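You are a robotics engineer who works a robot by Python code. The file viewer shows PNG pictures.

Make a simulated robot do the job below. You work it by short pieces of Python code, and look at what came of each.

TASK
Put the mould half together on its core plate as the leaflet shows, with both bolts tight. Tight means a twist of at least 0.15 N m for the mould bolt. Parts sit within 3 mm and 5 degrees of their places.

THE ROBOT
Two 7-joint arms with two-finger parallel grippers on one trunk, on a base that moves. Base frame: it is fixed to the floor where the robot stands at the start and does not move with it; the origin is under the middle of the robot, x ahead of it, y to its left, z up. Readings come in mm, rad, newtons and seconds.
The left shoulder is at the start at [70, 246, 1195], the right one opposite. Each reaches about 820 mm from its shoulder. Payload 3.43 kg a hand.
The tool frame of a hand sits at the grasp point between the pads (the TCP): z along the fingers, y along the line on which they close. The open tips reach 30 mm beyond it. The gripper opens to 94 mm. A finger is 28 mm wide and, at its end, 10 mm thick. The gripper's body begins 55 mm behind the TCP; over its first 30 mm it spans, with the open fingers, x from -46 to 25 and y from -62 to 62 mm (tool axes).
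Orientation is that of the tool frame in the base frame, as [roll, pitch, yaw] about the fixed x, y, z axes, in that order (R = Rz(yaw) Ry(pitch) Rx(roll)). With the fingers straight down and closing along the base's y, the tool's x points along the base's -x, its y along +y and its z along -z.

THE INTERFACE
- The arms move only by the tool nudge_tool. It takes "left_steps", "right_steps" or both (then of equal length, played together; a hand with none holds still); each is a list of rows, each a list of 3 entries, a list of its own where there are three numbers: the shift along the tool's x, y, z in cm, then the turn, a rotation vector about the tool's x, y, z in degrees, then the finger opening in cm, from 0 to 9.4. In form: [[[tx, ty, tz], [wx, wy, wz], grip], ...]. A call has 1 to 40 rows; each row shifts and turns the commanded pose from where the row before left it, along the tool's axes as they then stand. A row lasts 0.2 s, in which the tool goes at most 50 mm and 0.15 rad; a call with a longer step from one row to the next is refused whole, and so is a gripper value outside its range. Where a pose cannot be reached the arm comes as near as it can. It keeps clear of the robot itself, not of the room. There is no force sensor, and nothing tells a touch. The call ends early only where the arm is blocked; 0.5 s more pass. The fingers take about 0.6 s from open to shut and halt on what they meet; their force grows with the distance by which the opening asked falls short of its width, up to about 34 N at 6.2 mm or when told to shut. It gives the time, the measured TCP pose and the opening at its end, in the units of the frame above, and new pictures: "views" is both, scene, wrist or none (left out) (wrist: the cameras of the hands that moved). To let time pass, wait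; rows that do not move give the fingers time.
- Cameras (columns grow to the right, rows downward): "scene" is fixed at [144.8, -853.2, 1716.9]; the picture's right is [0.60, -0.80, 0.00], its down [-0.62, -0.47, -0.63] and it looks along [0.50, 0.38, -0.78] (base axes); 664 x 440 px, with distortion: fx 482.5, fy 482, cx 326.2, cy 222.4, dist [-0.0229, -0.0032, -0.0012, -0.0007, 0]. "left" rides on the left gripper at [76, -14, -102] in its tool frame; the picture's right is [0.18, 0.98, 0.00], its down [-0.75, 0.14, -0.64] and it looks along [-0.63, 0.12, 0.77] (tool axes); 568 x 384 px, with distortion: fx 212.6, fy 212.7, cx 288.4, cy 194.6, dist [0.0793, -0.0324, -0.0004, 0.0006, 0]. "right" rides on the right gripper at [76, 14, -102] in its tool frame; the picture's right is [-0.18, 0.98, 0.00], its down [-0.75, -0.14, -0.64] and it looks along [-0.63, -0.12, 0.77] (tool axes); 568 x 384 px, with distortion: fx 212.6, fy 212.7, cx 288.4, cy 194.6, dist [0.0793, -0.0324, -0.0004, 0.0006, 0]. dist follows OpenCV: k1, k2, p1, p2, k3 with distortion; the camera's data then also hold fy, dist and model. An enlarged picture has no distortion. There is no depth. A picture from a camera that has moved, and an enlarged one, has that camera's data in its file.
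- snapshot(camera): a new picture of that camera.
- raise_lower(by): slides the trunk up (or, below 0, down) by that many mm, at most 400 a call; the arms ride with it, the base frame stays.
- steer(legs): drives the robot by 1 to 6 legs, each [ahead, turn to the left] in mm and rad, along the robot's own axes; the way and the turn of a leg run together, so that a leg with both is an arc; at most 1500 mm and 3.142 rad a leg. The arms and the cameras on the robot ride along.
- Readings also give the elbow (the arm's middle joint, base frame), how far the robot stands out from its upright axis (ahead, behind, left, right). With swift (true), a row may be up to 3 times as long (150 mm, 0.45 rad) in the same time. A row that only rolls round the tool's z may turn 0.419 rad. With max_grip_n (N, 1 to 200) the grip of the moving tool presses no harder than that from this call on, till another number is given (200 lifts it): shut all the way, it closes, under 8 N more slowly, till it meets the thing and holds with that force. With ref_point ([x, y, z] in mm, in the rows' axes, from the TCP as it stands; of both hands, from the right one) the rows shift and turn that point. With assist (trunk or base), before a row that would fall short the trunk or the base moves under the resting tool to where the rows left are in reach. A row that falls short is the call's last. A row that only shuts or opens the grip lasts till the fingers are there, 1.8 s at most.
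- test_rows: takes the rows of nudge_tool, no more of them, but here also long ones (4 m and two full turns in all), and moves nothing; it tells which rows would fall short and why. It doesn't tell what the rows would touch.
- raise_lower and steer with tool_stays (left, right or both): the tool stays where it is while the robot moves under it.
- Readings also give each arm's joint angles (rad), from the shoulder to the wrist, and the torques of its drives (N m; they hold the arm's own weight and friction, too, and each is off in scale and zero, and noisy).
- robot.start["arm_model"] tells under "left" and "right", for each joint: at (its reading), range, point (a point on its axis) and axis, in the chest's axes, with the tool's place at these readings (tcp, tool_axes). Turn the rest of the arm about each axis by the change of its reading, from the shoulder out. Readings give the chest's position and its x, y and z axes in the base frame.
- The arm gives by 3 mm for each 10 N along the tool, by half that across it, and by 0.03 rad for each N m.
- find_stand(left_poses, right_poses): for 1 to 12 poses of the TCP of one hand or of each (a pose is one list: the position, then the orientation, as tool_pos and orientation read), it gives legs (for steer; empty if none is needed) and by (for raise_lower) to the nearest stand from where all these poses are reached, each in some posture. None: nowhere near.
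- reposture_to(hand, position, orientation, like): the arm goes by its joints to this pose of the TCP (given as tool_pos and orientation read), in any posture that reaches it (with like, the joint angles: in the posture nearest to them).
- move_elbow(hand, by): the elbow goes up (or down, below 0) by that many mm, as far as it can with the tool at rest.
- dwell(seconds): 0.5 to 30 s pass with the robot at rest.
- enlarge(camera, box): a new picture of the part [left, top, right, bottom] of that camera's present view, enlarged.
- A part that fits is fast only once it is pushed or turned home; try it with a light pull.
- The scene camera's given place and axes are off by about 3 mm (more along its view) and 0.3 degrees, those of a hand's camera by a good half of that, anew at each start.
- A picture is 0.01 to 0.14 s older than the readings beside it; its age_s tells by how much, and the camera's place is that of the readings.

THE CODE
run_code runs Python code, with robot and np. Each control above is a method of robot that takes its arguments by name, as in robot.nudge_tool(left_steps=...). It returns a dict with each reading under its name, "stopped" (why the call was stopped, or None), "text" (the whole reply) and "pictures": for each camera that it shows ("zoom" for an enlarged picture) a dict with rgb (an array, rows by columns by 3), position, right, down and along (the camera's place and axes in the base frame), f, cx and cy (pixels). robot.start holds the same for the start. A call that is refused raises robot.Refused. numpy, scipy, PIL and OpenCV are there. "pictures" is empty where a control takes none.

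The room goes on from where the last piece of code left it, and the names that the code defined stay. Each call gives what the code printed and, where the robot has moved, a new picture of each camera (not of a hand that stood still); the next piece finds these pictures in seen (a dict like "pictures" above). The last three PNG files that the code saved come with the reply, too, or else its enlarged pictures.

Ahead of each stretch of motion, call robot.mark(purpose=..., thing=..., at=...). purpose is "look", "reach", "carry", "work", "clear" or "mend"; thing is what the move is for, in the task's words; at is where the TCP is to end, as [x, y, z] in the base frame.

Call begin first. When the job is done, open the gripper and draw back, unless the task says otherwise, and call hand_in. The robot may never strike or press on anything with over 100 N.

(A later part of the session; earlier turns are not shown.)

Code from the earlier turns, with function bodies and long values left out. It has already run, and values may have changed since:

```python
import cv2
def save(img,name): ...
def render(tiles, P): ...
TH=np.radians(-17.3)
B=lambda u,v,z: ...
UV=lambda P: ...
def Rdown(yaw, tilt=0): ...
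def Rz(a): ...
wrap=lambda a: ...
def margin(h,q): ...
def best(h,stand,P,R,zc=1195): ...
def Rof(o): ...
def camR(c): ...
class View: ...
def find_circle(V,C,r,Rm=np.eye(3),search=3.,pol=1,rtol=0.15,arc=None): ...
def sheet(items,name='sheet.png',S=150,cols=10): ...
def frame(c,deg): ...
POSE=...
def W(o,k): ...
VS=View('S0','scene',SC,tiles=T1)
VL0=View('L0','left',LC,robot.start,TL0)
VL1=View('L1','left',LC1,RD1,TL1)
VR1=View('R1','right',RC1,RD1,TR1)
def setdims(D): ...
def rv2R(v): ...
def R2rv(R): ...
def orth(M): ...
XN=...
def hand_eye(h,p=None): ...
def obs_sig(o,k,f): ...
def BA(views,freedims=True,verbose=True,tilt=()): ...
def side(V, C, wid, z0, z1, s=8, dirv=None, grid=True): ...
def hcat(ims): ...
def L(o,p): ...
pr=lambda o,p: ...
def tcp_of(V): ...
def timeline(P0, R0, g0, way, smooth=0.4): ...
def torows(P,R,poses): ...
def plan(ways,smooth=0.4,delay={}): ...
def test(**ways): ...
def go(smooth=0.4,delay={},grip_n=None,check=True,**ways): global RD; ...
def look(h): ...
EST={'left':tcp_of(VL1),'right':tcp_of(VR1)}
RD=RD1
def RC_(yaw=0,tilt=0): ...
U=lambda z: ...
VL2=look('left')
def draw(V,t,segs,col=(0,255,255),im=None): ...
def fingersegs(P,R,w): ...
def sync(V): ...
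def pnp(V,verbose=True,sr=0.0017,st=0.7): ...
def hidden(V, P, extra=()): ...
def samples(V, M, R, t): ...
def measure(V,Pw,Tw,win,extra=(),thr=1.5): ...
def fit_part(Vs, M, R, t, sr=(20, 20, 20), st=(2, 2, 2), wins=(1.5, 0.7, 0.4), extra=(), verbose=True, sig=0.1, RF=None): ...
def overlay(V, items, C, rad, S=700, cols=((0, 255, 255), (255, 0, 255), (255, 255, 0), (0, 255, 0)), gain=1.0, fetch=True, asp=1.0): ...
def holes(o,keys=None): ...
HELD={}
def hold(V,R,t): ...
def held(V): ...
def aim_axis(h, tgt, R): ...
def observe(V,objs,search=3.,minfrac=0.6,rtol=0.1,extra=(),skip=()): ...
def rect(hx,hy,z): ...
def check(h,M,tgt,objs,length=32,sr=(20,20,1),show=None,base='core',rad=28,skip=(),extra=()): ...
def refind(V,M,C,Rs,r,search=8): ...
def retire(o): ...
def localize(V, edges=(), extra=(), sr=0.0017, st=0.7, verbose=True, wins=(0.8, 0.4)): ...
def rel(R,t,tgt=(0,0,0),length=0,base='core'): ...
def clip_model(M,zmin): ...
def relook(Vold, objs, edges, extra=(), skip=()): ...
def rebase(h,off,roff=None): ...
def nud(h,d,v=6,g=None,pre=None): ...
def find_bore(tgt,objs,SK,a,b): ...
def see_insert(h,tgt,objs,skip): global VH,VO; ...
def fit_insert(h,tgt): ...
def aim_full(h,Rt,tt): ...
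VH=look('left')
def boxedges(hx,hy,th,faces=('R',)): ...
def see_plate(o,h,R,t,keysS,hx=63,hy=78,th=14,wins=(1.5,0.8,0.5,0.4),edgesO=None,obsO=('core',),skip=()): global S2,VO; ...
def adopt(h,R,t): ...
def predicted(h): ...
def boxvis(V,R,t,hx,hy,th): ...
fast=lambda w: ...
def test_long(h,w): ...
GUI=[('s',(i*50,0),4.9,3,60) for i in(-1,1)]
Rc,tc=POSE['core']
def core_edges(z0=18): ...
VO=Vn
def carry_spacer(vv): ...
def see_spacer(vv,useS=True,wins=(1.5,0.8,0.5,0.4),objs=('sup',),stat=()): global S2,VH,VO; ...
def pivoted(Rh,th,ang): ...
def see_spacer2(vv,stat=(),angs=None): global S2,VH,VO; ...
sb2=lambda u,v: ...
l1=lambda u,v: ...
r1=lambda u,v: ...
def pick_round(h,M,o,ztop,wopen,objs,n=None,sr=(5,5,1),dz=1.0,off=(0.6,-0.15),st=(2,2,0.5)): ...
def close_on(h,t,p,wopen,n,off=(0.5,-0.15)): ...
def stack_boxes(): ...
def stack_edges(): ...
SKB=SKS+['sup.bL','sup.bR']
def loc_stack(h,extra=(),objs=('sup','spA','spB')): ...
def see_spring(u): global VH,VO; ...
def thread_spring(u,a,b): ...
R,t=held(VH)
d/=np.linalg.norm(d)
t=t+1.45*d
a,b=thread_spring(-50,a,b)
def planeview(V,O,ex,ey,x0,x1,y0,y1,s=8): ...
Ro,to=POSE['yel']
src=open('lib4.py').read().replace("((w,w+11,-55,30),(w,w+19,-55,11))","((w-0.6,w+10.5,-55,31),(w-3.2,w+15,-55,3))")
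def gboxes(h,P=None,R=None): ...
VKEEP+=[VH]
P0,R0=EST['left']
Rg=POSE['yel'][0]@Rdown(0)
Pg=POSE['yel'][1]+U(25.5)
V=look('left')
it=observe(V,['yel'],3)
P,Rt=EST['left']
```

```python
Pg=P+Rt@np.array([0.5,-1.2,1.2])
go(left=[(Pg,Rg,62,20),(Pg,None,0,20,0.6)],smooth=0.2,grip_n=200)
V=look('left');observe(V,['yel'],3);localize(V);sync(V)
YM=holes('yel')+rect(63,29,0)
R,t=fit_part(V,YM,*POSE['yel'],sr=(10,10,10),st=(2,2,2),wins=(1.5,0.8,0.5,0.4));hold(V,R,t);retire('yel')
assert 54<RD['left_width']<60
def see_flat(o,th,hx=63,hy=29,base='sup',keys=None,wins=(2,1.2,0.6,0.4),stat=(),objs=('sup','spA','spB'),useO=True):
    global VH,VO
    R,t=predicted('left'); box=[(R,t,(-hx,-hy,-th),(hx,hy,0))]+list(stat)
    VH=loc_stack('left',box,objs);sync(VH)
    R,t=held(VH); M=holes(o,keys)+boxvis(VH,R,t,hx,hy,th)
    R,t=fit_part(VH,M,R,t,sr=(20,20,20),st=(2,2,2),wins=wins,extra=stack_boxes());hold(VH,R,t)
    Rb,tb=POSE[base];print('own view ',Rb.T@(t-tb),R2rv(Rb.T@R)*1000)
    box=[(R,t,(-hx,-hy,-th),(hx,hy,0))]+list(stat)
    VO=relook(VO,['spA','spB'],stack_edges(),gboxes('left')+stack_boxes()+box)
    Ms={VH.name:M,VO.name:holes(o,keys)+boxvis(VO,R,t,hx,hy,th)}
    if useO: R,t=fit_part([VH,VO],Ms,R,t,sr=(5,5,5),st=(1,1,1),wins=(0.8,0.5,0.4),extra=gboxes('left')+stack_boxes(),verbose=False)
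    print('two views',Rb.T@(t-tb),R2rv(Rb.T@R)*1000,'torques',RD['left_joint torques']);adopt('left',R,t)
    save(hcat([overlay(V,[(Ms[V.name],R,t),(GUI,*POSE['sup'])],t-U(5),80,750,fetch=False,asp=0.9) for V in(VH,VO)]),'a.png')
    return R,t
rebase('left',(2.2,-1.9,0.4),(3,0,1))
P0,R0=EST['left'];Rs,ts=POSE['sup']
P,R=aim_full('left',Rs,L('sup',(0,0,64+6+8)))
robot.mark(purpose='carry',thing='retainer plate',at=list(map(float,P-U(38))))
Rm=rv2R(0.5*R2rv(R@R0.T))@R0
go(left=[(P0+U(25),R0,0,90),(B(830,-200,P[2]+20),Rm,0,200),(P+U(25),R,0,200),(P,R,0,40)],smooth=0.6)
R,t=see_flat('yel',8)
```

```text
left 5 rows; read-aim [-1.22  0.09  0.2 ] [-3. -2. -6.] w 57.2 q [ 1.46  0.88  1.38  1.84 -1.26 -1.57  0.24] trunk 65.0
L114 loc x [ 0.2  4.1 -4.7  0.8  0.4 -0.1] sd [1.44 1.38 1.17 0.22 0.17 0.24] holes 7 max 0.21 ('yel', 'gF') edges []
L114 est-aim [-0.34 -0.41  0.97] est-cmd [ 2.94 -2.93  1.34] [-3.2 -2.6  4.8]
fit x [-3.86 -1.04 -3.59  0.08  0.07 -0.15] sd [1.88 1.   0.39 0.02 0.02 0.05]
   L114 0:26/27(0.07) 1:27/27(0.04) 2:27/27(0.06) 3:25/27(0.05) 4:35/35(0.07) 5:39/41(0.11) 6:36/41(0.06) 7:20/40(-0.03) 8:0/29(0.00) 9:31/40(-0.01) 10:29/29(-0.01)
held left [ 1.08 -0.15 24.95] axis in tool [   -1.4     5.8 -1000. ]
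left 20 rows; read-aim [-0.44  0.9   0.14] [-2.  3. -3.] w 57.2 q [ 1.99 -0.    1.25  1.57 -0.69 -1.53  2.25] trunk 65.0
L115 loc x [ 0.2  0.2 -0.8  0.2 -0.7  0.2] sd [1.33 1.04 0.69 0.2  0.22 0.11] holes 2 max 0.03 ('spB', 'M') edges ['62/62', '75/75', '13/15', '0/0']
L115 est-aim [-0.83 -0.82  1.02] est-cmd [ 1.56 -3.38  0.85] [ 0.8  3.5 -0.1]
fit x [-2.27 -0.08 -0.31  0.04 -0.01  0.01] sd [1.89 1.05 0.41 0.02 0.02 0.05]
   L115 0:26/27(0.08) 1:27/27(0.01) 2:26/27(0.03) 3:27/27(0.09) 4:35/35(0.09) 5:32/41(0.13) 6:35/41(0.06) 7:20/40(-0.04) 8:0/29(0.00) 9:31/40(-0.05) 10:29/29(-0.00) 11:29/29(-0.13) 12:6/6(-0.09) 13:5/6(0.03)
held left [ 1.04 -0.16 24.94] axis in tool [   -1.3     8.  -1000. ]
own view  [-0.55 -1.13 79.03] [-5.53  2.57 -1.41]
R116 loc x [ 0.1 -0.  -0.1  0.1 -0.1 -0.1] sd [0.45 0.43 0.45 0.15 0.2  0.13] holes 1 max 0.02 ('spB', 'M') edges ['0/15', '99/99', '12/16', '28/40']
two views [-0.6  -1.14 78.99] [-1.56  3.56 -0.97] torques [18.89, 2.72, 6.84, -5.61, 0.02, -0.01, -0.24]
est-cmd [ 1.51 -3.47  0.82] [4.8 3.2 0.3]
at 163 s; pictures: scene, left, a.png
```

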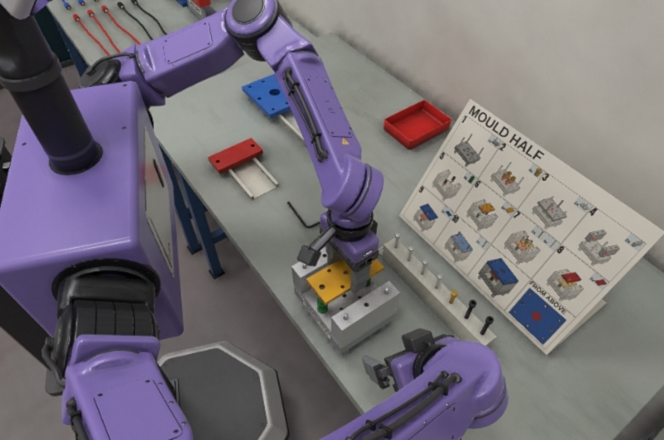

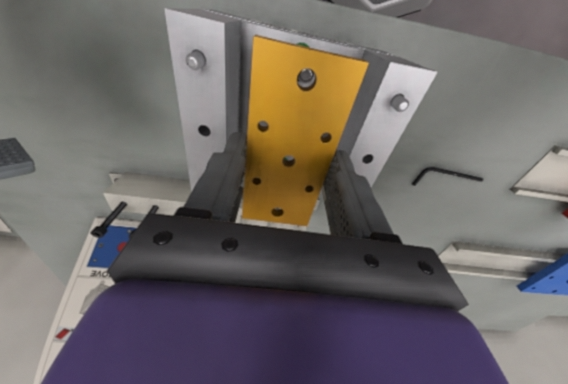

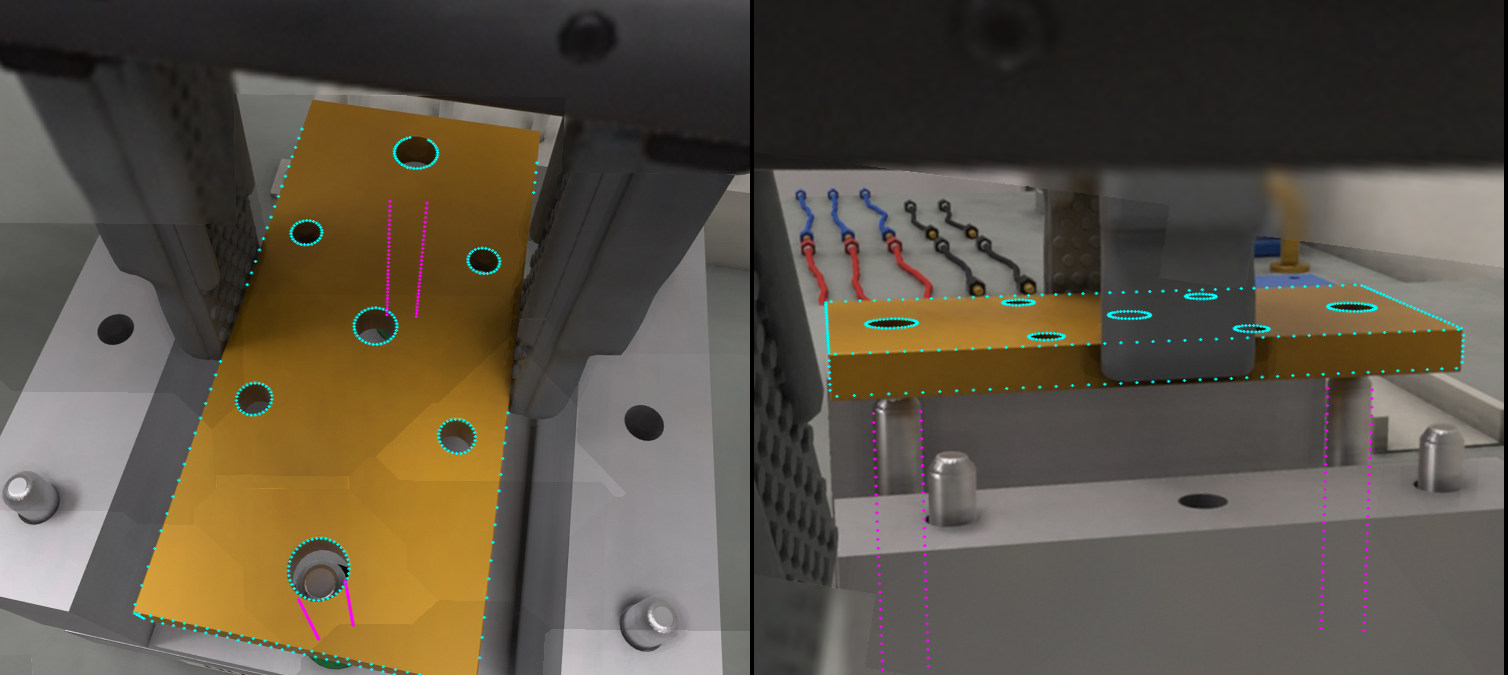

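```python
P,R=aim_full('left',Rs,L('sup',(-0.2,-0.3,59.5+8)))
go(left=[(P+U(7),R,0,12),(P,R,0,8)],smooth=0.2)
R,t=see_flat('yel',8)
assert (Rs.T@(t-ts))[2]<69 and np.abs(R2rv(Rs.T@R)).max()<0.015
P,R=aim_full('left',Rs,L('sup',(0,0,32+8)))
go(left=[(P+U(4),R,0,35),(P,R,0,12)],smooth=0.4)
R,t=see_flat('yel',8,useO=False)
```

```text
left 8 rows; read-aim [0.19 0.76 0.95] [-4. -4. -1.] w 57.2 q [ 1.97  0.    1.25  1.58 -0.72 -1.52  2.26] trunk 65.0
L117 loc x [ 0.5 -0.6 -0.8  0.1 -0.3  0.3] sd [1.33 1.02 0.67 0.19 0.2  0.11] holes 2 max 0.04 ('spA', 'M') edges ['61/61', '76/76', '12/16', '0/0']
L117 est-aim [-0.1   0.5   0.36] est-cmd [ 1.37 -2.92  1.17] [0.2 1.2 0.2]
fit x [ 0.82  0.49  0.5  -0.01 -0.01 -0.  ] sd [1.96 1.02 0.39 0.02 0.02 0.05]
   L117 0:25/27(0.09) 1:27/27(0.02) 2:26/27(0.03) 3:27/27(0.09) 4:33/35(0.11) 5:41/41(0.12) 6:36/41(0.06) 7:20/40(-0.05) 8:0/29(0.00) 9:31/40(-0.04) 10:29/29(-0.02) 11:29/29(-0.12) 12:6/6(-0.11) 13:5/6(0.03)
held left [ 1.05 -0.17 24.94] axis in tool [   -1.8     7.2 -1000. ]
own view  [-0.37  0.04 67.85] [-2.96 -2.88  0.38]
R118 loc x [ 0.2 -0.1 -0.  -0.  -0.2 -0.3] sd [0.45 0.43 0.45 0.16 0.21 0.14] holes 1 max 0.01 ('spB', 'M') edges ['0/15', '98/100', '20/23', '11/17']
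two views [-0.43  0.01 67.95] [-1.12 -1.93  1.03] torques [18.22, 2.54, 5.85, -5.94, 0.19, -0.52, -0.23]
est-cmd [ 1.31 -2.98  1.27] [2.2 1.5 0.9]
left 8 rows; read-aim [ 1.3  -0.89  0.05] [-3. -3. -1.] w 57.2 q [ 1.94 -0.02  1.21  1.58 -0.77 -1.46  2.24] trunk 65.0
L119 loc x [ 0.6  0.6 -0.4 -0.5  0.6  0.5] sd [1.29 0.96 0.61 0.15 0.16 0.1 ] holes 2 max 0.02 ('spB', 'M') edges ['59/59', '66/66', '12/15', '12/23']
L119 est-aim [0.2  0.08 1.01] est-cmd [ 1.47 -2.84  2.27] [-1.1  0.7  1.2]
fit x [-0.23  0.33  0.14  0.02 -0.    0.04] sd [1.89 1.33 0.42 0.02 0.02 0.05]
   L119 0:26/27(0.09) 1:27/27(0.05) 2:27/27(0.04) 3:27/27(0.07) 4:35/35(0.09) 5:28/41(0.02) 6:16/41(0.15) 7:20/40(-0.07) 8:0/29(0.00) 9:29/40(-0.05) 10:29/29(-0.02) 11:29/29(-0.14) 12:6/6(-0.09) 13:6/6(0.02)
held left [ 1.03 -0.17 24.91] axis in tool [   -2.1     7.5 -1000. ]
own view  [ 0.23  0.07 41.04] [-3.09 -1.55  0.44]
R120 loc x [-0.3  0.3  0.1 -0.2  0.1  0.3] sd [0.36 0.4  0.42 0.14 0.17 0.12] holes 1 max 0.04 ('spB', 'M') edges ['64/68', '101/102', '19/24', '30/38']
two views [ 0.23  0.07 41.04] [-3.09 -1.55  0.44] torques [14.83, 1.56, 4.13, -3.17, 0.26, -0.29, -0.16]
est-cmd [ 1.47 -2.84  2.27] [-1.1  0.7  1.2]
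at 167 s; pictures: scene, left, a.png
```

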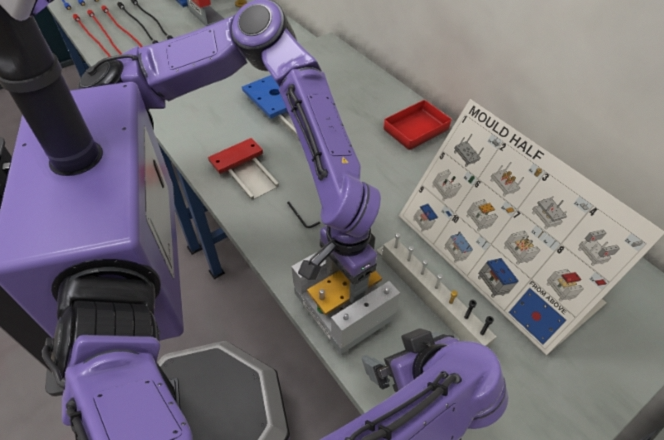

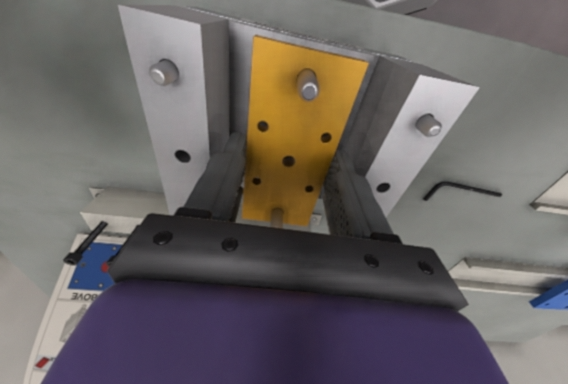

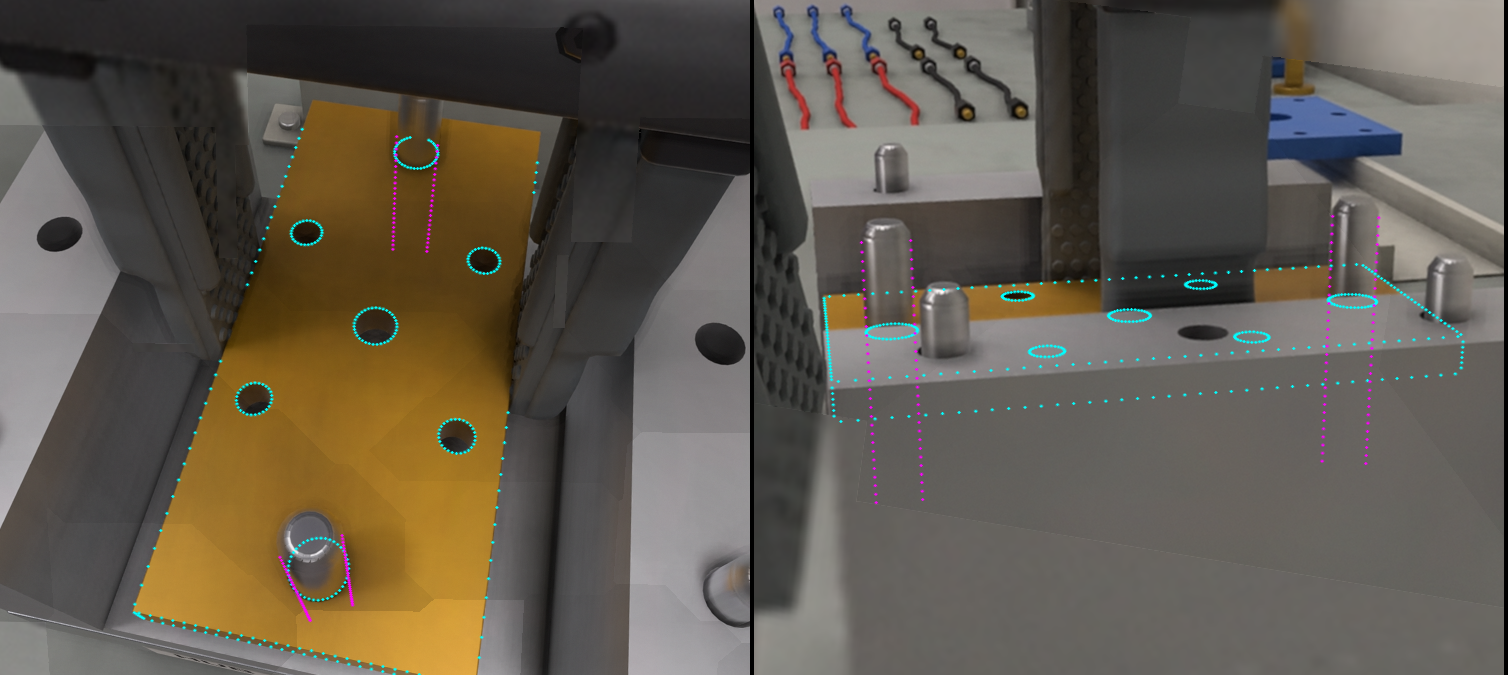

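```python
POSE['yel']=(R,t)
Vr=[v for v in (VR1,)][0]
save(hcat([side(VO,B(858.3,-493.8,0),24,900,960,12),side(VO,B(858.3,-534,0),24,900,960,12),side(VO,B(858.3,-574,0),24,905,965,12),side(VO,B(858.3,-614,0),24,905,965,12)]),'a.png')
Ro=RC_(-101,30); camo=L('core',(62,310,225)); Po=camo-Ro@XN['left'][1]; print(Rc.T@(Po-tc))
P0,R0=EST['left']
wl=[(P0+U(12),R0,66,60),(P0+U(75),R0,66,180),(L('core',(25,120,190)),RC_(-50,12),94,200),(Po,Ro,94,200)]
Rg=RC_(0);Pg=B(858.3,-493.8,949.5+23.5)
wr=[(L('core',(70,-160,150)),RC_(40,18),40,200),(Pg+U(45),Rg,22,200),(Pg+U(12),None,22,100),(Pg,None,22,50)]
test(left=wl,right=wr)
```

```text
[ 53.38 192.66 174.67]
19 rows: every row is in reach
at 167 s; pictures: scene, a.png
```

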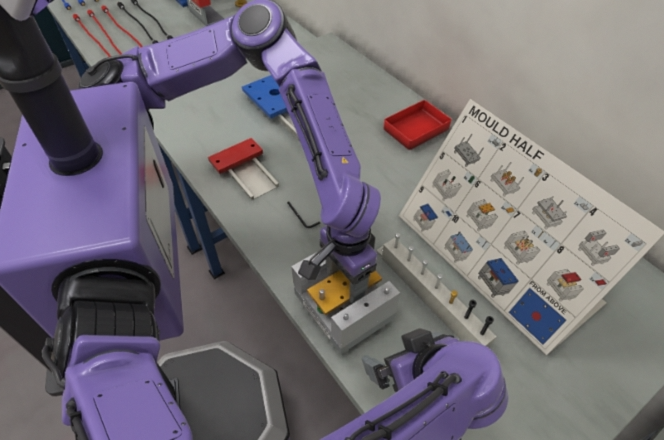

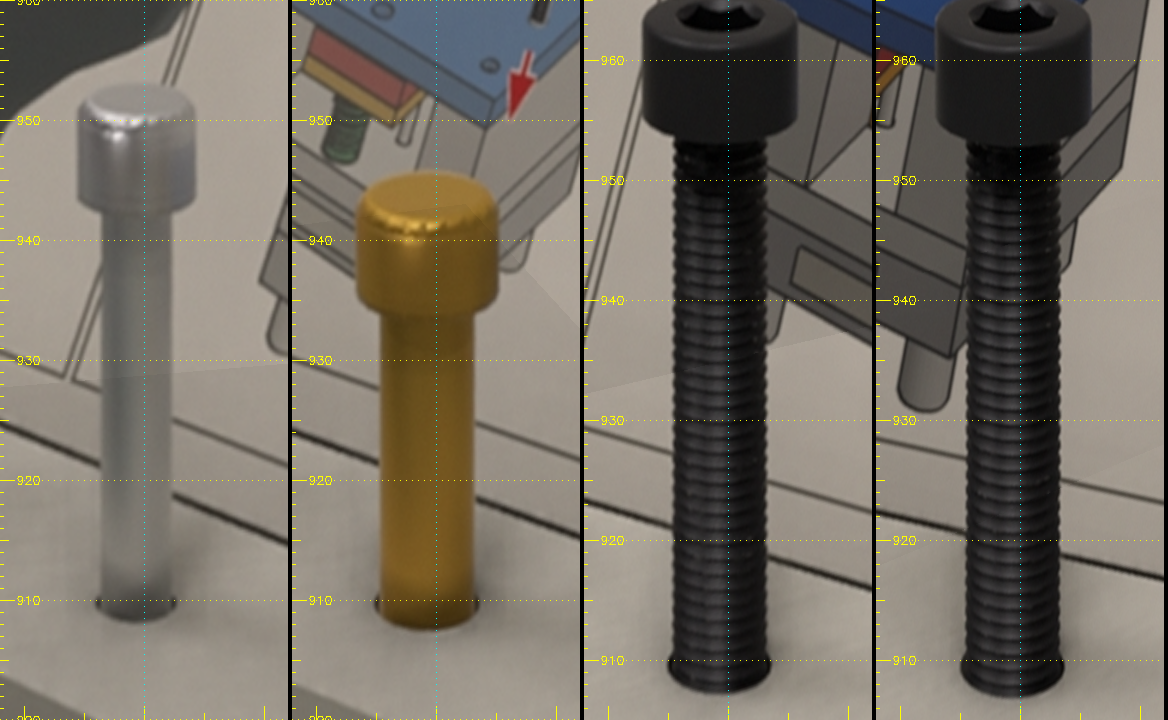

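```python
VKEEP+=[VH,VO]
robot.mark(purpose='clear',thing='retainer plate',at=list(map(float,Po)))
go(left=[(P0,R0,65,20,0.3)],smooth=0.2)
Pg=B(858.0,-493.5,975.2)
wr=[(L('core',(70,-160,150)),RC_(40,18),40,200),(Pg+U(45),Rg,22,200),(Pg+U(12),None,22,100),(Pg,None,22,50)]
robot.mark(purpose='reach',thing='ejector pin',at=list(map(float,Pg)))
go(left=wl,right=wr)
def yel_box(): return [(*POSE['yel'],(-63,-29,-8),(63,29,-0.05))]
SKY=SKB+['yel.gF','yel.gB']
VL=look('left');ex=stack_boxes()+gboxes('right');it=observe(VL,['spA','spB','yel'],3,skip=SKY,extra=ex);localize(VL,stack_edges(),ex,wins=(1.2,0.6,0.4));sync(VL)
VR=look('right');it+=observe(VR,['spA','spB','yel'],3,skip=SKY,extra=stack_boxes());localize(VR,stack_edges(),stack_boxes(),wins=(1.2,0.6,0.4));sync(VR)
sheet(it,'b.png')
save(hcat([overlay(VR,[],Pg-U(35),30,600),overlay(VL,[],L('core',(0,0,70)),90,800,asp=0.75)]),'a.png')
```

```text
left 3 rows; read-aim [-0.19  1.83 -4.26] [ 0. -3. -1.] w 65.5 q [ 1.93 -0.02  1.2   1.58 -0.78 -1.45  2.24] trunk 65.0
left 19 rows; read-aim [ 1.59  2.02 -1.57] [2. 0. 1.] w 93.9 q [ 1.56  1.1   1.77  2.3  -0.93 -1.43  0.19] trunk 65.0
right 19 rows; read-aim [-0.73  2.32  0.4 ] [-2. -1. -4.] w 21.5 q [ 2.23 -0.17  0.18  1.31  0.23 -1.06  0.21] trunk 65.0
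L121 loc x [-0.2  0.9  0.5  0.8 -0.2 -0.1] sd [0.56 0.62 0.77 0.22 0.2  0.27] holes 5 max 0.08 ('yel', 'eBR') edges ['81/84', '107/109', '27/31', '34/40']
L121 est-aim [ 2.33  1.54 -1.55] est-cmd [ 3.67 -1.07  0.47] [ 1.8 -0.2  3.7]
R122 loc x [0. 0. 0. 0. 0. 0.] sd [1.7 1.7 1.7 0.7 0.7 0.7] holes 0 max 0.00  edges ['0/0', '0/0', '0/0', '0/0']
R122 est-aim [-1.14  1.72  0.73] est-cmd [ 0.74 -0.93 -2.51] [-3.3  2.8  0.2]
at 173 s; pictures: scene, right, left, b.png, a.png
```

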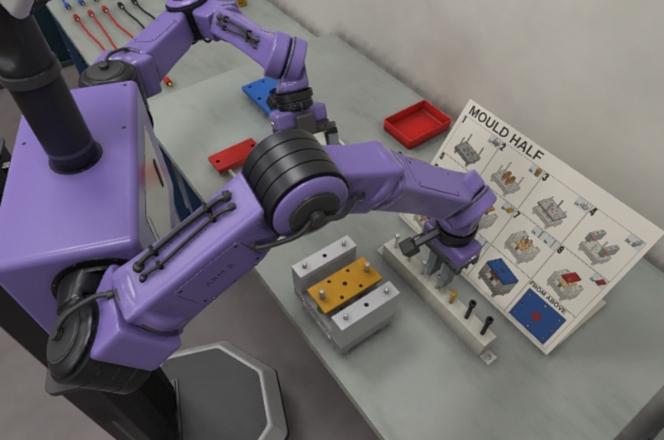

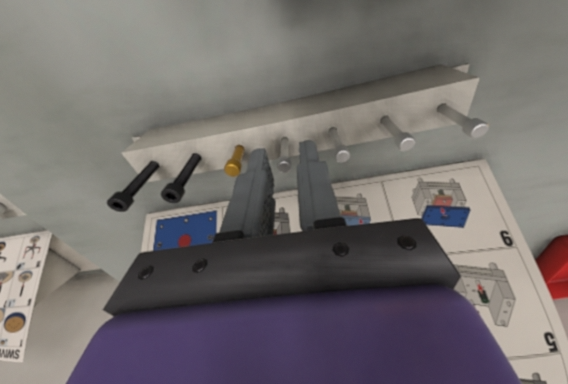

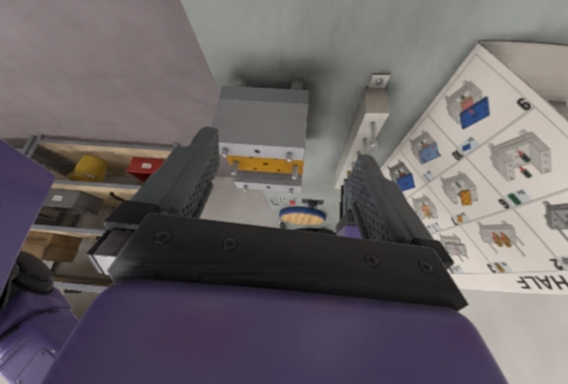

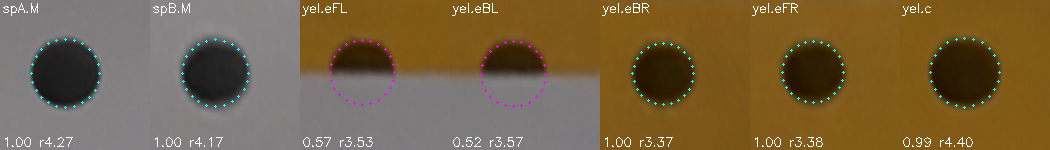

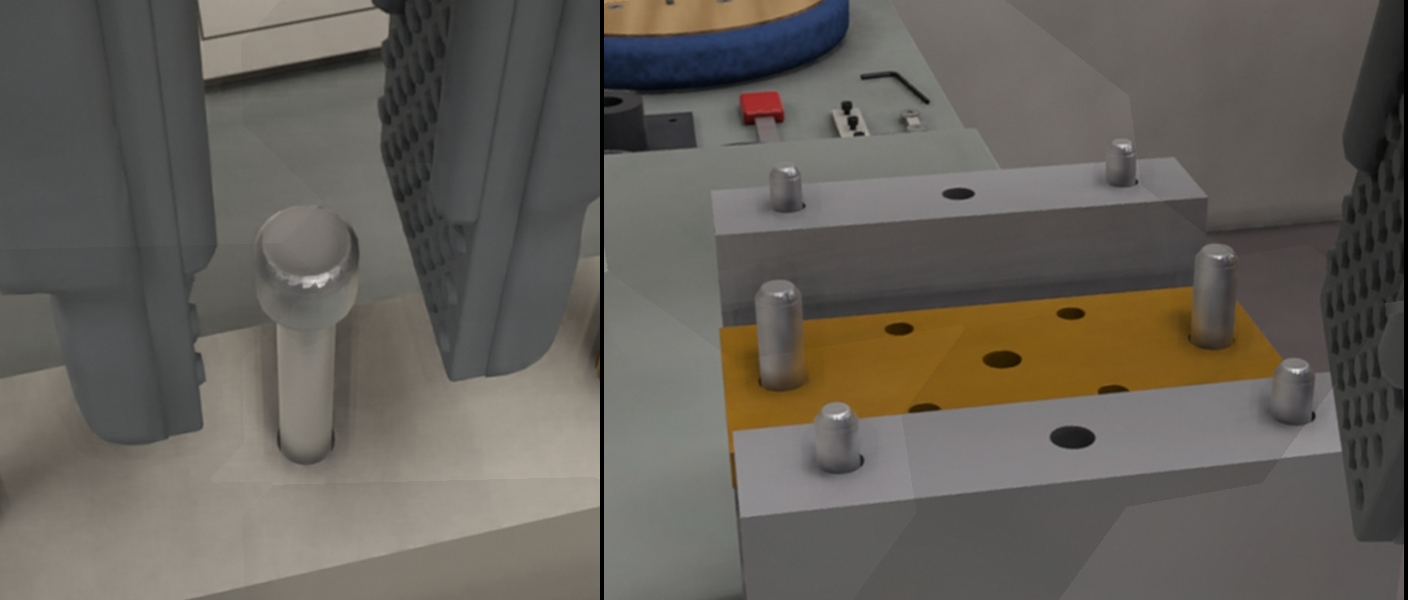

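```python
VOr=VKEEP[-1];VO=VL
RB0=Rz(TH)
SIL=dict(hr=5,hh=7,sr=2.95,top=951.3);GOLD=dict(hr=6,hh=7,sr=3.95,top=943.0);BOLT=dict(hr=6.5,hh=8,sr=3.9,top=963.7)
def pinmodel(k,ln=None,head=True,x=0,y=0,z=0,z0=None):
    M=[('s',(x,y),k['sr'],z-(ln if ln else k['top']-912),z-(z0 if z0 else k['hh']+9))]
    if head: M+=[('s',(x,y),k['hr'],z-k['hh']+0.8,z-1.2),('c',(x,y,z-k['hh']),k['hr'],'near'),('c',(x,y,z-0.4),k['hr']-0.4,'far')]
    return M
RACK={'p1':(SIL,120),'p2':(SIL,80),'p3':(SIL,40),'p4':(SIL,0),'g':(GOLD,-40),'b1':(BOLT,-80),'b2':(BOLT,-120)}
def rackmodel(keys=None): return sum([pinmodel(k,y=y,z=k['top']-909.7) for n,(k,y) in RACK.items() if keys is None or n in keys],[])
RR=[('l',(-16,-140,0),(-16,140,0)),('l',(16,-140,0),(16,140,0)),('l',(-16,140,0),(16,140,0)),('l',(-16,-140,0),(16,-140,0))]
Rr,tr=fit_part([VS,VL1,VR1],rackmodel(),RB0,B(858,-493.6,909.7),sr=(.1,.1,10),st=(2,2,1),wins=(1.5,1,0.6,0.5))
print(UV(tr)); POSE['rack']=(Rr,tr)
def loc_rack(h):
    V=look(h);localize(V,[(rackmodel(list(RACK)),*POSE['rack'],0.1)],wins=(2.5,1.8,1.2,0.6,0.4));sync(V);return V
VR=loc_rack('right')
P,Rt=EST['right'];p=Rt.T@(L('rack',(0,0,41.6))-P);print('head in tool',p)
save(overlay(VR,[(rackmodel()+RR,Rr,tr)],tr+U(25),90,1300,asp=0.5),'a.png')
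```

```text
fit x [-0.07 -0.   -1.64 -0.51 -0.45  0.37] sd [0.1  0.1  0.16 0.02 0.01 0.03]
   S0 0:21/30(0.01) 1:6/8(-0.01) 2:6/20(0.29) 3:16/18(0.05) 4:17/30(0.00) 5:5/8(0.01) 6:3/20(0.34) 7:13/18(-0.01) 8:18/30(0.07) 9:6/8(0.04) 10:12/20(0.19) 11:8/18(-0.26) 12:18/30(0.06) 13:5/8(-0.03) 14:10/20(0.19) 15:12/18(0.06) 16:6/20(-0.08) 17:8/8(-0.03) 18:13/24(-0.17) 19:16/22(0.14) 20:46/46(0.00) 21:8/8(0.02) 22:22/26(-0.03) 23:0/24(0.28) 24:46/46(0.02) 25:8/8(0.03) 26:23/26(0.03) 27:0/24(0.25)
   L1 0:14/30(-0.02) 1:6/8(-0.14) 2:19/20(-0.04) 3:9/18(-0.07) 4:17/30(-0.15) 5:6/8(-0.08) 6:20/20(0.11) 7:10/18(-0.16) 8:18/30(-0.04) 9:4/8(-0.16) 10:10/20(0.20) 11:11/18(-0.04) 12:20/30(-0.06) 13:7/8(-0.06) 14:6/20(0.25) 15:14/18(-0.09) 16:7/20(0.01) 17:0/8(0.29) 18:9/24(-0.18) 19:5/22(-0.03) 20:0/46(0.00) 21:0/8(0.00) 22:0/26(0.00) 23:0/24(0.00) 24:26/46(0.15) 25:4/8(0.06) 26:4/26(0.05) 27:0/24(0.37)
   R1 0:20/30(0.03) 1:0/8(0.00) 2:0/20(0.00) 3:0/18(0.00) 4:25/30(-0.03) 5:7/8(-0.11) 6:16/20(0.07) 7:0/18(0.61) 8:23/30(0.01) 9:8/8(-0.08) 10:17/20(-0.00) 11:0/18(0.71) 12:17/30(0.04) 13:6/8(0.04) 14:18/20(-0.02) 15:0/18(0.56) 16:6/20(0.27) 17:0/8(0.00) 18:0/24(0.00) 19:0/22(0.00) 20:0/46(0.00) 21:0/8(0.00) 22:0/26(0.00) 23:0/24(0.00) 24:0/46(0.00) 25:0/8(0.00) 26:0/26(0.00) 27:0/24(0.00)
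[ 857.49 -494.05  910.07]
R123 loc x [ 0.6  1.4  0.4  0.1 -0.3  0.2] sd [1.23 0.72 0.45 0.18 0.15 0.11] holes 0 max 0.00  edges ['473/551']
R123 est-aim [ 0.14 -0.16  0.11] est-cmd [ 0.88 -1.09 -2.4 ] [-1.9  2.6  0.8]
head in tool [-0.9  -1.74 24.37]
at 173 s; pictures: a.png
```

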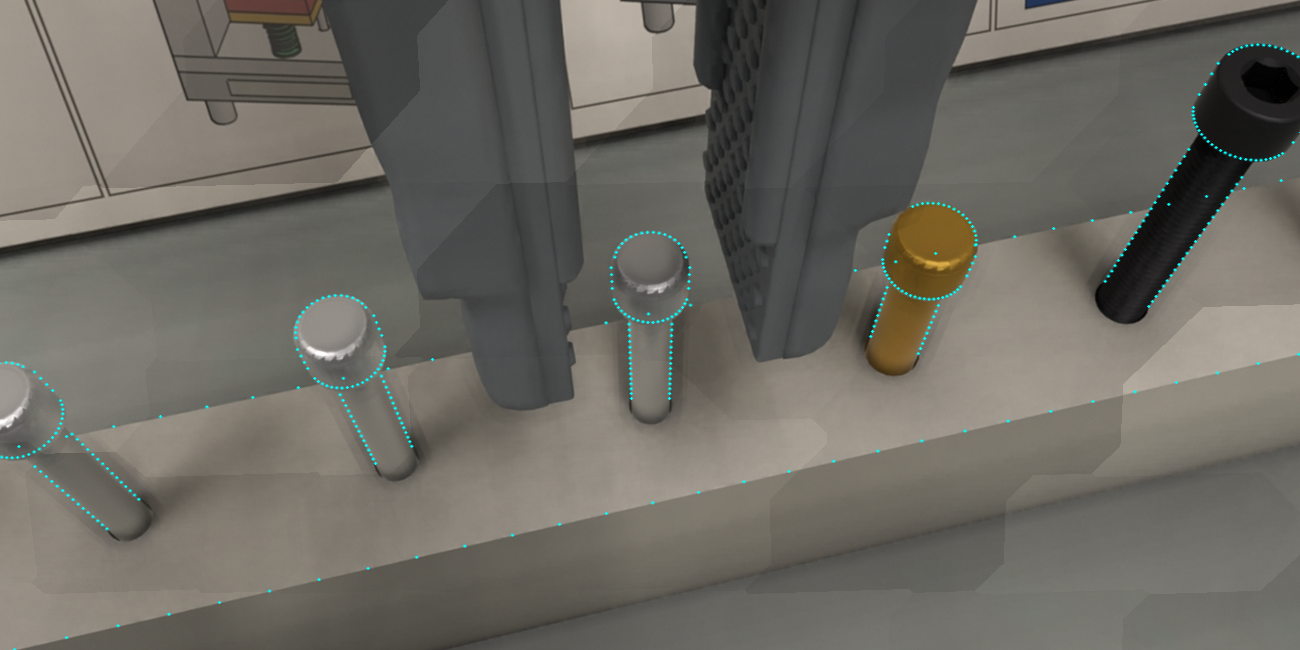

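```python
close_on('right',None,p,14,200,off=(0.3,-0.6))
VR=loc_rack('right');print(RD['right_joint torques'])
P,Rt=EST['right'];t=L('rack',(0,0,41.6));hold(VR,Rt@Rdown(0).T@np.eye(3)*0+Rr,t)
assert 6<RD['right_width']<11.5
del RACK['p4']
rebase('right',(1.8,-1.1,-1.5),(0,3,1))
P0,R0=EST['right']
HELD['right']=(HELD['right'][0],np.array([HELD['right'][1][0],-0.6,HELD['right'][1][2]]))
P,R=aim_axis('right',L('yel',(21,-20,90+8)),RC_(0))
robot.mark(purpose='carry',thing='ejector pin',at=list(map(float,P-U(90))))
go(right=[(P0+U(20),R0,0,60),(P0+U(90),R0,0,130),(P0+U(P[2]-P0[2]+38)+0.15*(P-P0)*[1,1,0],R,0,170),(P+U(38),R,0,170),(P,R,0,60)])
VH=look('right');ex=stack_boxes()+yel_box();observe(VH,['spA','spB','yel'],3,skip=SKY,extra=ex);localize(VH,stack_edges(),ex,wins=(1.2,0.6,0.4));sync(VH)
VO=relook(VO,['spA','spB','yel'],stack_edges(),gboxes('right')+ex,SKY)
R,t=held(VH)
save(hcat([overlay(VH,[(pinmodel(SIL,88),R,t)],t-U(70),25,600),side(VO,t,30,t[2]-105,t[2]+5,8)]),'a.png');print(t,RD['right_joint torques'])
```

```text
right 5 rows; read-aim [ 0.52  1.41 -1.34] [-3.  1. -2.] w 8.1 q [ 2.22 -0.17  0.18  1.3   0.23 -1.07  0.21] trunk 65.0
R124 loc x [ 0.3  1.6  0.3  0.3 -0.6  0.3] sd [1.23 0.78 0.45 0.18 0.17 0.11] holes 0 max 0.00  edges ['438/503']
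R124 est-aim [ 0.33  0.51 -0.25] est-cmd [ 1.2  -0.58 -2.65] [-3.1  4.   0.3]
[18.43, 2.62, 1.27, -6.02, 0.12, 0.06, -0.06]
held right [ 0.42 -1.38 24.12] axis in tool [   -1.2    -0.6 -1000. ]
right 16 rows; read-aim [-0.1   1.21  1.14] [-1. -0. -5.] w 8.5 q [ 2.89 -0.1   0.34  1.97  0.28 -1.05  0.28] trunk 65.0
R125 loc x [ 0.3  0.8 -0.8  0.5 -0.5 -0.3] sd [1.21 1.04 0.71 0.26 0.28 0.11] holes 7 max 0.09 ('yel', 'eFL') edges ['85/85', '97/97', '21/28', '20/31']
R125 est-aim [ 0.15 -0.19  0.73] est-cmd [ 2.19 -1.41 -0.42] [-0.3  2.8 -3.2]
L126 loc x [ 0.1  0.3  0.2  0.3 -0.3 -0.2] sd [0.35 0.37 0.44 0.15 0.16 0.17] holes 5 max 0.17 ('yel', 'c') edges ['82/85', '102/104', '29/31', '32/38']
[ 554.88 -624.86 1068.47] [10.74, 3.38, 0.43, -6.15, 0.0, 0.04, -0.09]
at 177 s; pictures: scene, right, a.png
```

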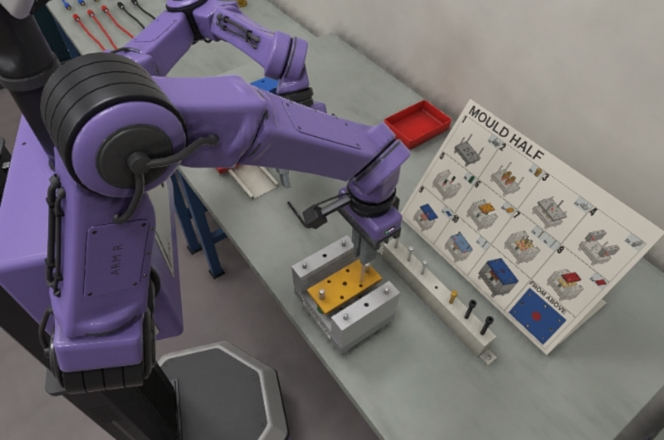

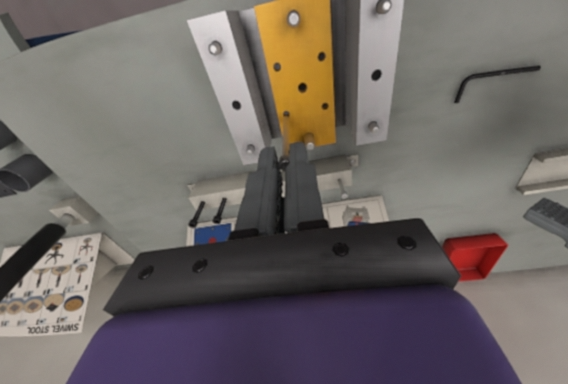

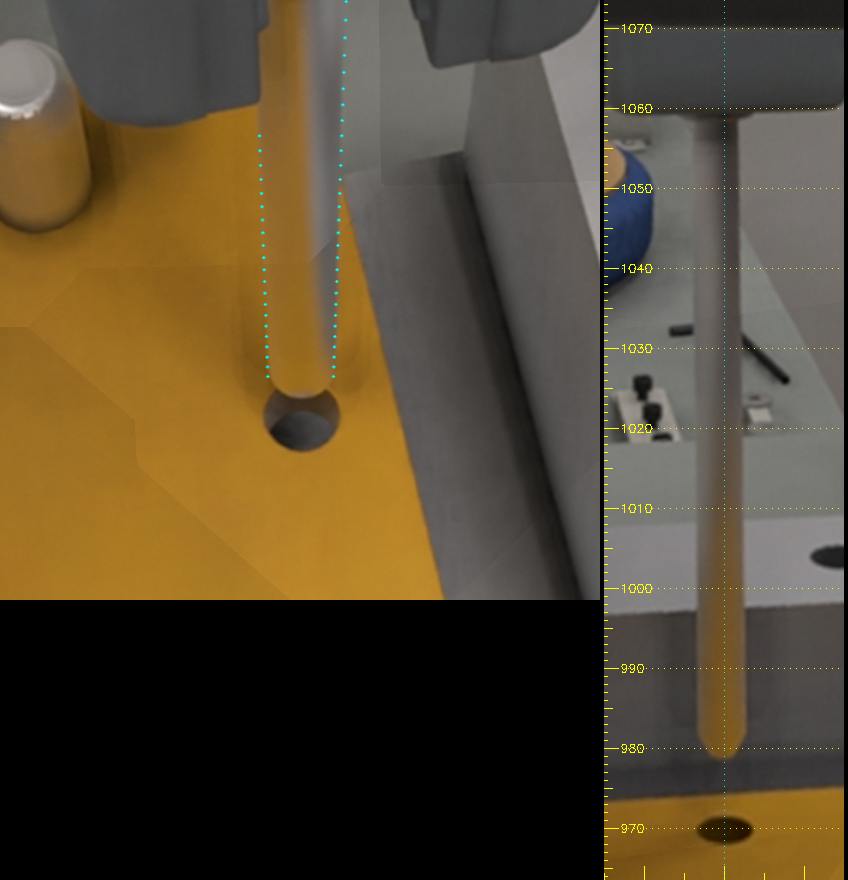

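```python
def see_pin(k,ln,tgt,base='yel',first=False,skipy=(),objs=('spA','spB','yel'),fit_only=False,stat=None,edges=None):
    global VH,VO
    ex=stack_boxes()+yel_box() if stat is None else stat; ed=edges or stack_edges()
    if not fit_only:
        VH=look('right');observe(VH,list(objs),3,skip=SKY+list(skipy),extra=ex);localize(VH,ed,ex,wins=(1.2,0.6,0.4));sync(VH)
        VO=relook(VO,list(objs),ed,gboxes('right')+ex,SKY+list(skipy))
    R,t=held(VH); Rb,tb=POSE[base]; vis=min(ln-3,t[2]-tb[2]-1)
    M=[('s',(0,0),k['sr'],-vis,-k['hh']-4)]
    if vis>=ln-3: M2=M+[('c',(0,0,-ln),k['sr']-1.45,'near')]
    else: M2=M
    Ms={VH.name:M,VO.name:M2}
    R,t=fit_part([VH,VO],Ms,R,t,sr=(15,15,0.1) if first else (5,5,0.1),st=(1,0.6,0.7) if first else (0.3,0.3,0.3),extra=gboxes('right')+ex,wins=((2,1.4) if first else ())+(1,0.6,0.45),RF=POSE['core'][0]);hold(VH,R,t)
    a,b=rel(R,t,tgt,ln,base=base);print('torques',RD['right_joint torques'])
    H=[('c',tgt,k['sr']+0.55,'all')]
    c=t-U(min(ln,t[2]-tb[2])-12)
    save(hcat([overlay(VH,[(M2,R,t),(H,Rb,tb)],c,20,500,fetch=False,gain=1.2,asp=1.3),overlay(VO,[(M2,R,t),(H,Rb,tb)],c+U(20),36,500,fetch=False,gain=1.3,asp=1.3)]),'a.png')
    return a,b
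LS=88.8
a,b=see_pin(SIL,LS,(21,-20,0),first=True,fit_only=True)
```

```text
fit x [-1.51 13.06 -0.    1.35 -0.03 -0.32] sd [1.4  1.15 0.1  0.07 0.08 0.05]
   R125 0:45/60(0.01)
   L126 0:50/60(-0.00) 1:12/12(0.00)
held right [-0.93 -0.63 24.44] axis in tool [ -14.2    1.  -999.9]
top [ 1.55 -0.17 98.4 ] bottom [ 0.28 -0.05  9.61] lean mrad [14.4 -1.3]
torques [10.74, 3.38, 0.43, -6.15, 0.0, 0.04, -0.09]
at 177 s; pictures: a.png
```

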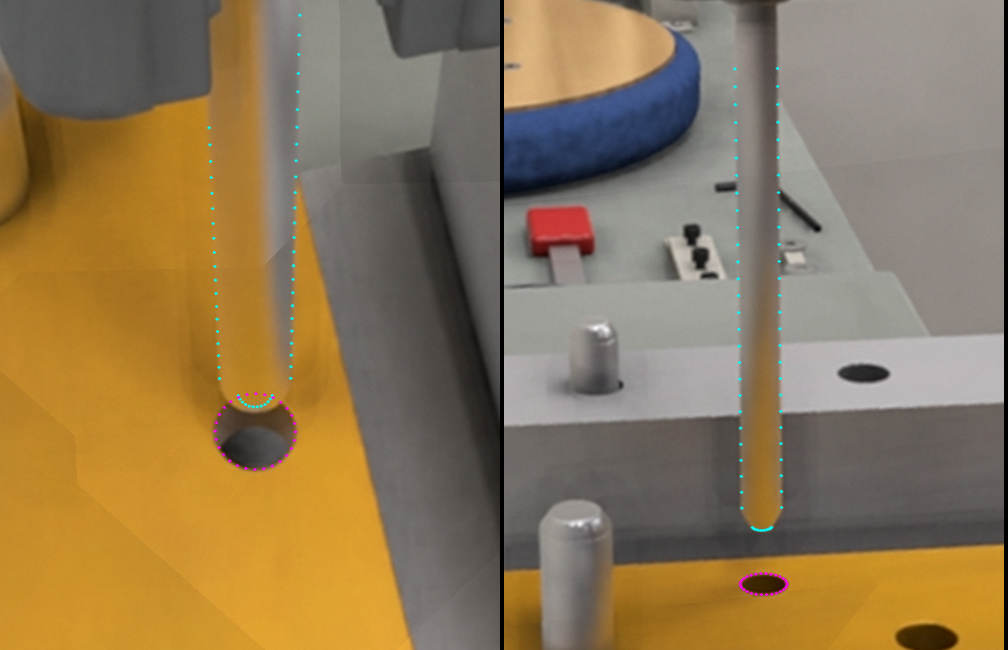

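```python
def pin_to(tgt,ln,ztip,v=25,gain=1.0,a=None,pre=None,base='yel'):
    P0,R0=EST['right']
    P,R=aim_axis('right',L(base,(tgt[0],tgt[1],ztip+ln)),R0)
    P=P+(1-gain)*(P0-P)*[1,1,0]
    w=([] if pre is None else [(P*[1,1,0]+U(P0[2]-pre),R,0,12)])+[(P,R,0,v)]
    go(right=w,smooth=0.2 if v<30 else 0.4)
pin_to((21,-20),LS,-4,12,pre=4)
a,b=see_pin(SIL,LS,(21,-20,0),skipy=['yel.eBR'])
```

```text
right 7 rows; read-aim [-0.62  1.33 -0.67] [-2.  3. -1.] w 8.5 q [ 2.87 -0.1   0.34  2.    0.27 -0.98  0.26] trunk 65.0
R127 loc x [-0.5  0.6 -0.6  0.8 -0.7  0.4] sd [1.2  1.01 0.69 0.24 0.26 0.11] holes 6 max 0.08 ('yel', 'eFL') edges ['85/85', '95/95', '19/28', '20/30']
R127 est-aim [0.07 0.45 0.24] est-cmd [ 2.22 -0.96 -0.18] [-0.9  4.1 -2.9]
L128 loc x [-0.  -0.2  0.1 -0.1 -0.1 -0.1] sd [0.35 0.37 0.44 0.15 0.16 0.16] holes 4 max 0.17 ('yel', 'c') edges ['82/86', '102/107', '29/31', '29/39']
fit x [-1.22 -1.14  0.   -0.19  0.01  0.  ] sd [1.11 1.11 0.1  0.06 0.06 0.3 ]
   R127 0:48/60(0.01)
   L128 0:54/60(0.00)
held right [-0.74 -0.61 24.44] axis in tool [ -13.1    2.2 -999.9]
top [-0.3   0.44 85.04] bottom [-0.43  0.52 -3.76] lean mrad [ 1.5 -0.9]
torques [10.54, 4.43, 0.64, -5.88, 0.04, 0.1, -0.09]
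at 179 s; pictures: scene, right, a.png
```

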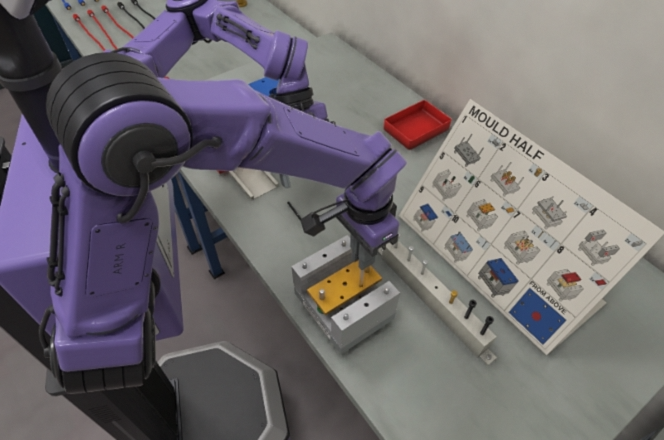

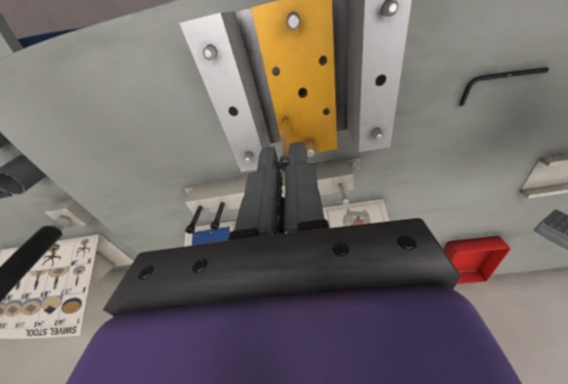

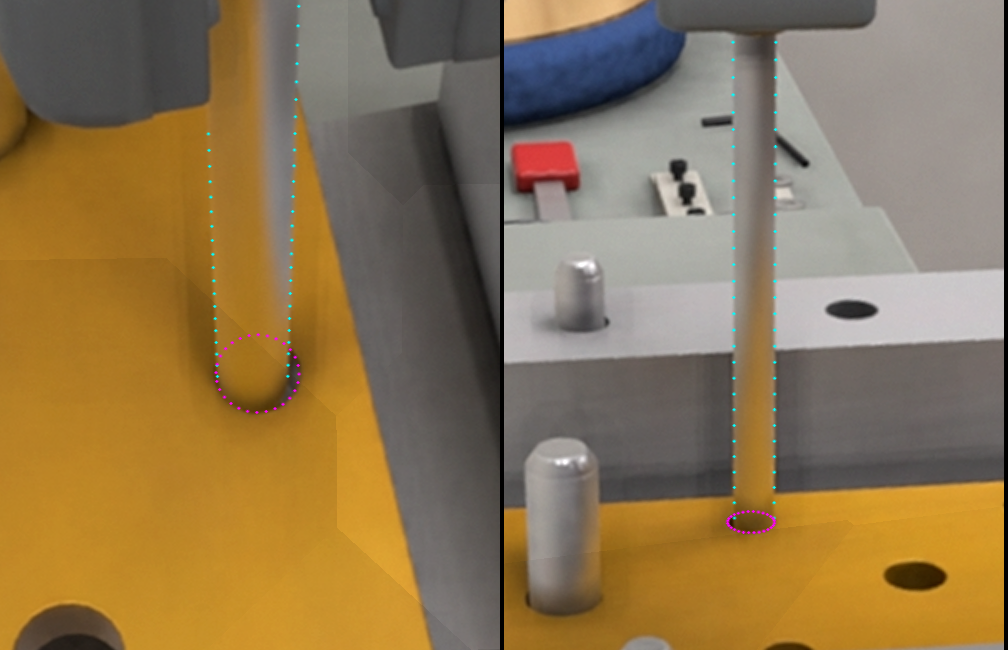

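```python
def pin_down(tgt,k,ln,zcheck=-53,skipy=()):
    P0,R0=EST['right']
    P,R=aim_axis('right',L('yel',(tgt[0]-0.1,tgt[1],zcheck+ln)),R0); P=P+0.35*(P0-P)*[1,1,0]
    go(right=[(P+U(15),R,0,45),(P,R,0,14)],smooth=0.4)
    z0=P[2]; a,b=see_pin(k,ln,(*tgt,0),skipy=skipy)
    assert EST['right'][0][2]-z0<1.5,'blocked'
    P0,R0=EST['right']; d=Rc@np.array([-0.3*a[0],-0.3*a[1],-(a[2]-k['hh']-0.8)])
    go(right=[(P0+d+U(4),R0,0,35),(P0+d,R0,0,15)],smooth=0.4)
    V=look('right');ex=stack_boxes()+yel_box();observe(V,['spA','spB','yel'],3,skip=SKY+list(skipy),extra=ex);localize(V,stack_edges(),ex,wins=(1.2,0.6,0.4));sync(V)
    R,t=held(V);a,b=rel(R,t,(*tgt,0),ln,base='yel');print('torques',RD['right_joint torques'])
    return a,b
a,b=pin_down((21,-20),SIL,LS,skipy=['yel.eBR'])
Vn=look('left');Vn.R,Vn.t=VO.R,VO.t;save(overlay(Vn,[],L('yel',(10,0,10)),50,800,asp=0.7,gain=1.3),'b.png')
```

```text
right 12 rows; read-aim [ 1.07  0.33 -1.27] [-4.  1.  1.] w 8.5 q [ 2.77 -0.14  0.33  2.02  0.22 -0.83  0.22] trunk 65.0
R129 loc x [ 0.1  1.4 -0.1  0.8 -0.3  1. ] sd [1.12 0.93 0.62 0.17 0.19 0.09] holes 6 max 0.06 ('yel', 'eFR') edges ['84/84', '90/90', '12/24', '20/30']
R129 est-aim [1.03 0.13 0.41] est-cmd [ 3.04 -0.87  0.23] [-2.1  6.1 -2.6]
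L130 loc x [-0.  0. -0. -0. -0.  0.] sd [0.37 0.37 0.45 0.15 0.16 0.16] holes 3 max 0.14 ('yel', 'eFR') edges ['82/86', '77/82', '30/31', '29/37']
fit x [-1.67  1.77 -0.   -0.14 -0.1   0.  ] sd [3.73 3.59 0.1  0.1  0.1  0.3 ]
   R129 0:13/32(0.00)
   L130 0:26/32(0.00)
held right [-0.6  -0.72 24.44] axis in tool [ -14.8    3.9 -999.9]
top [ 0.56  0.53 36.21] bottom [  0.13   0.5  -52.59] lean mrad [4.8 0.4]
torques [11.53, 4.48, 0.63, -5.07, 0.1, 0.27, -0.14]
right 7 rows; read-aim [-1.95 -1.2  -0.47] [ 0. -6. -3.] w 8.5 q [ 2.7  -0.16  0.32  2.02  0.2  -0.74  0.19] trunk 65.0
R131 loc x [ 1.2  0.7 -0.8  0.5 -0.4  1.1] sd [1.05 0.87 0.57 0.13 0.15 0.08] holes 6 max 0.25 ('yel', 'eBL') edges ['84/84', '85/85', '16/24', '18/30']
R131 est-aim [-0.3  -1.09  0.67] est-cmd [ 2.56 -2.02  0.9 ] [-0.5  2.9 -2.8]
top [ 0.47 -0.61  8.47] bottom [  0.26  -0.42 -80.33] lean mrad [ 2.3 -2.1]
torques [9.92, 3.8, 0.51, -4.03, 0.0, 0.31, -0.11]
at 184 s; pictures: scene, right, a.png, b.png
```

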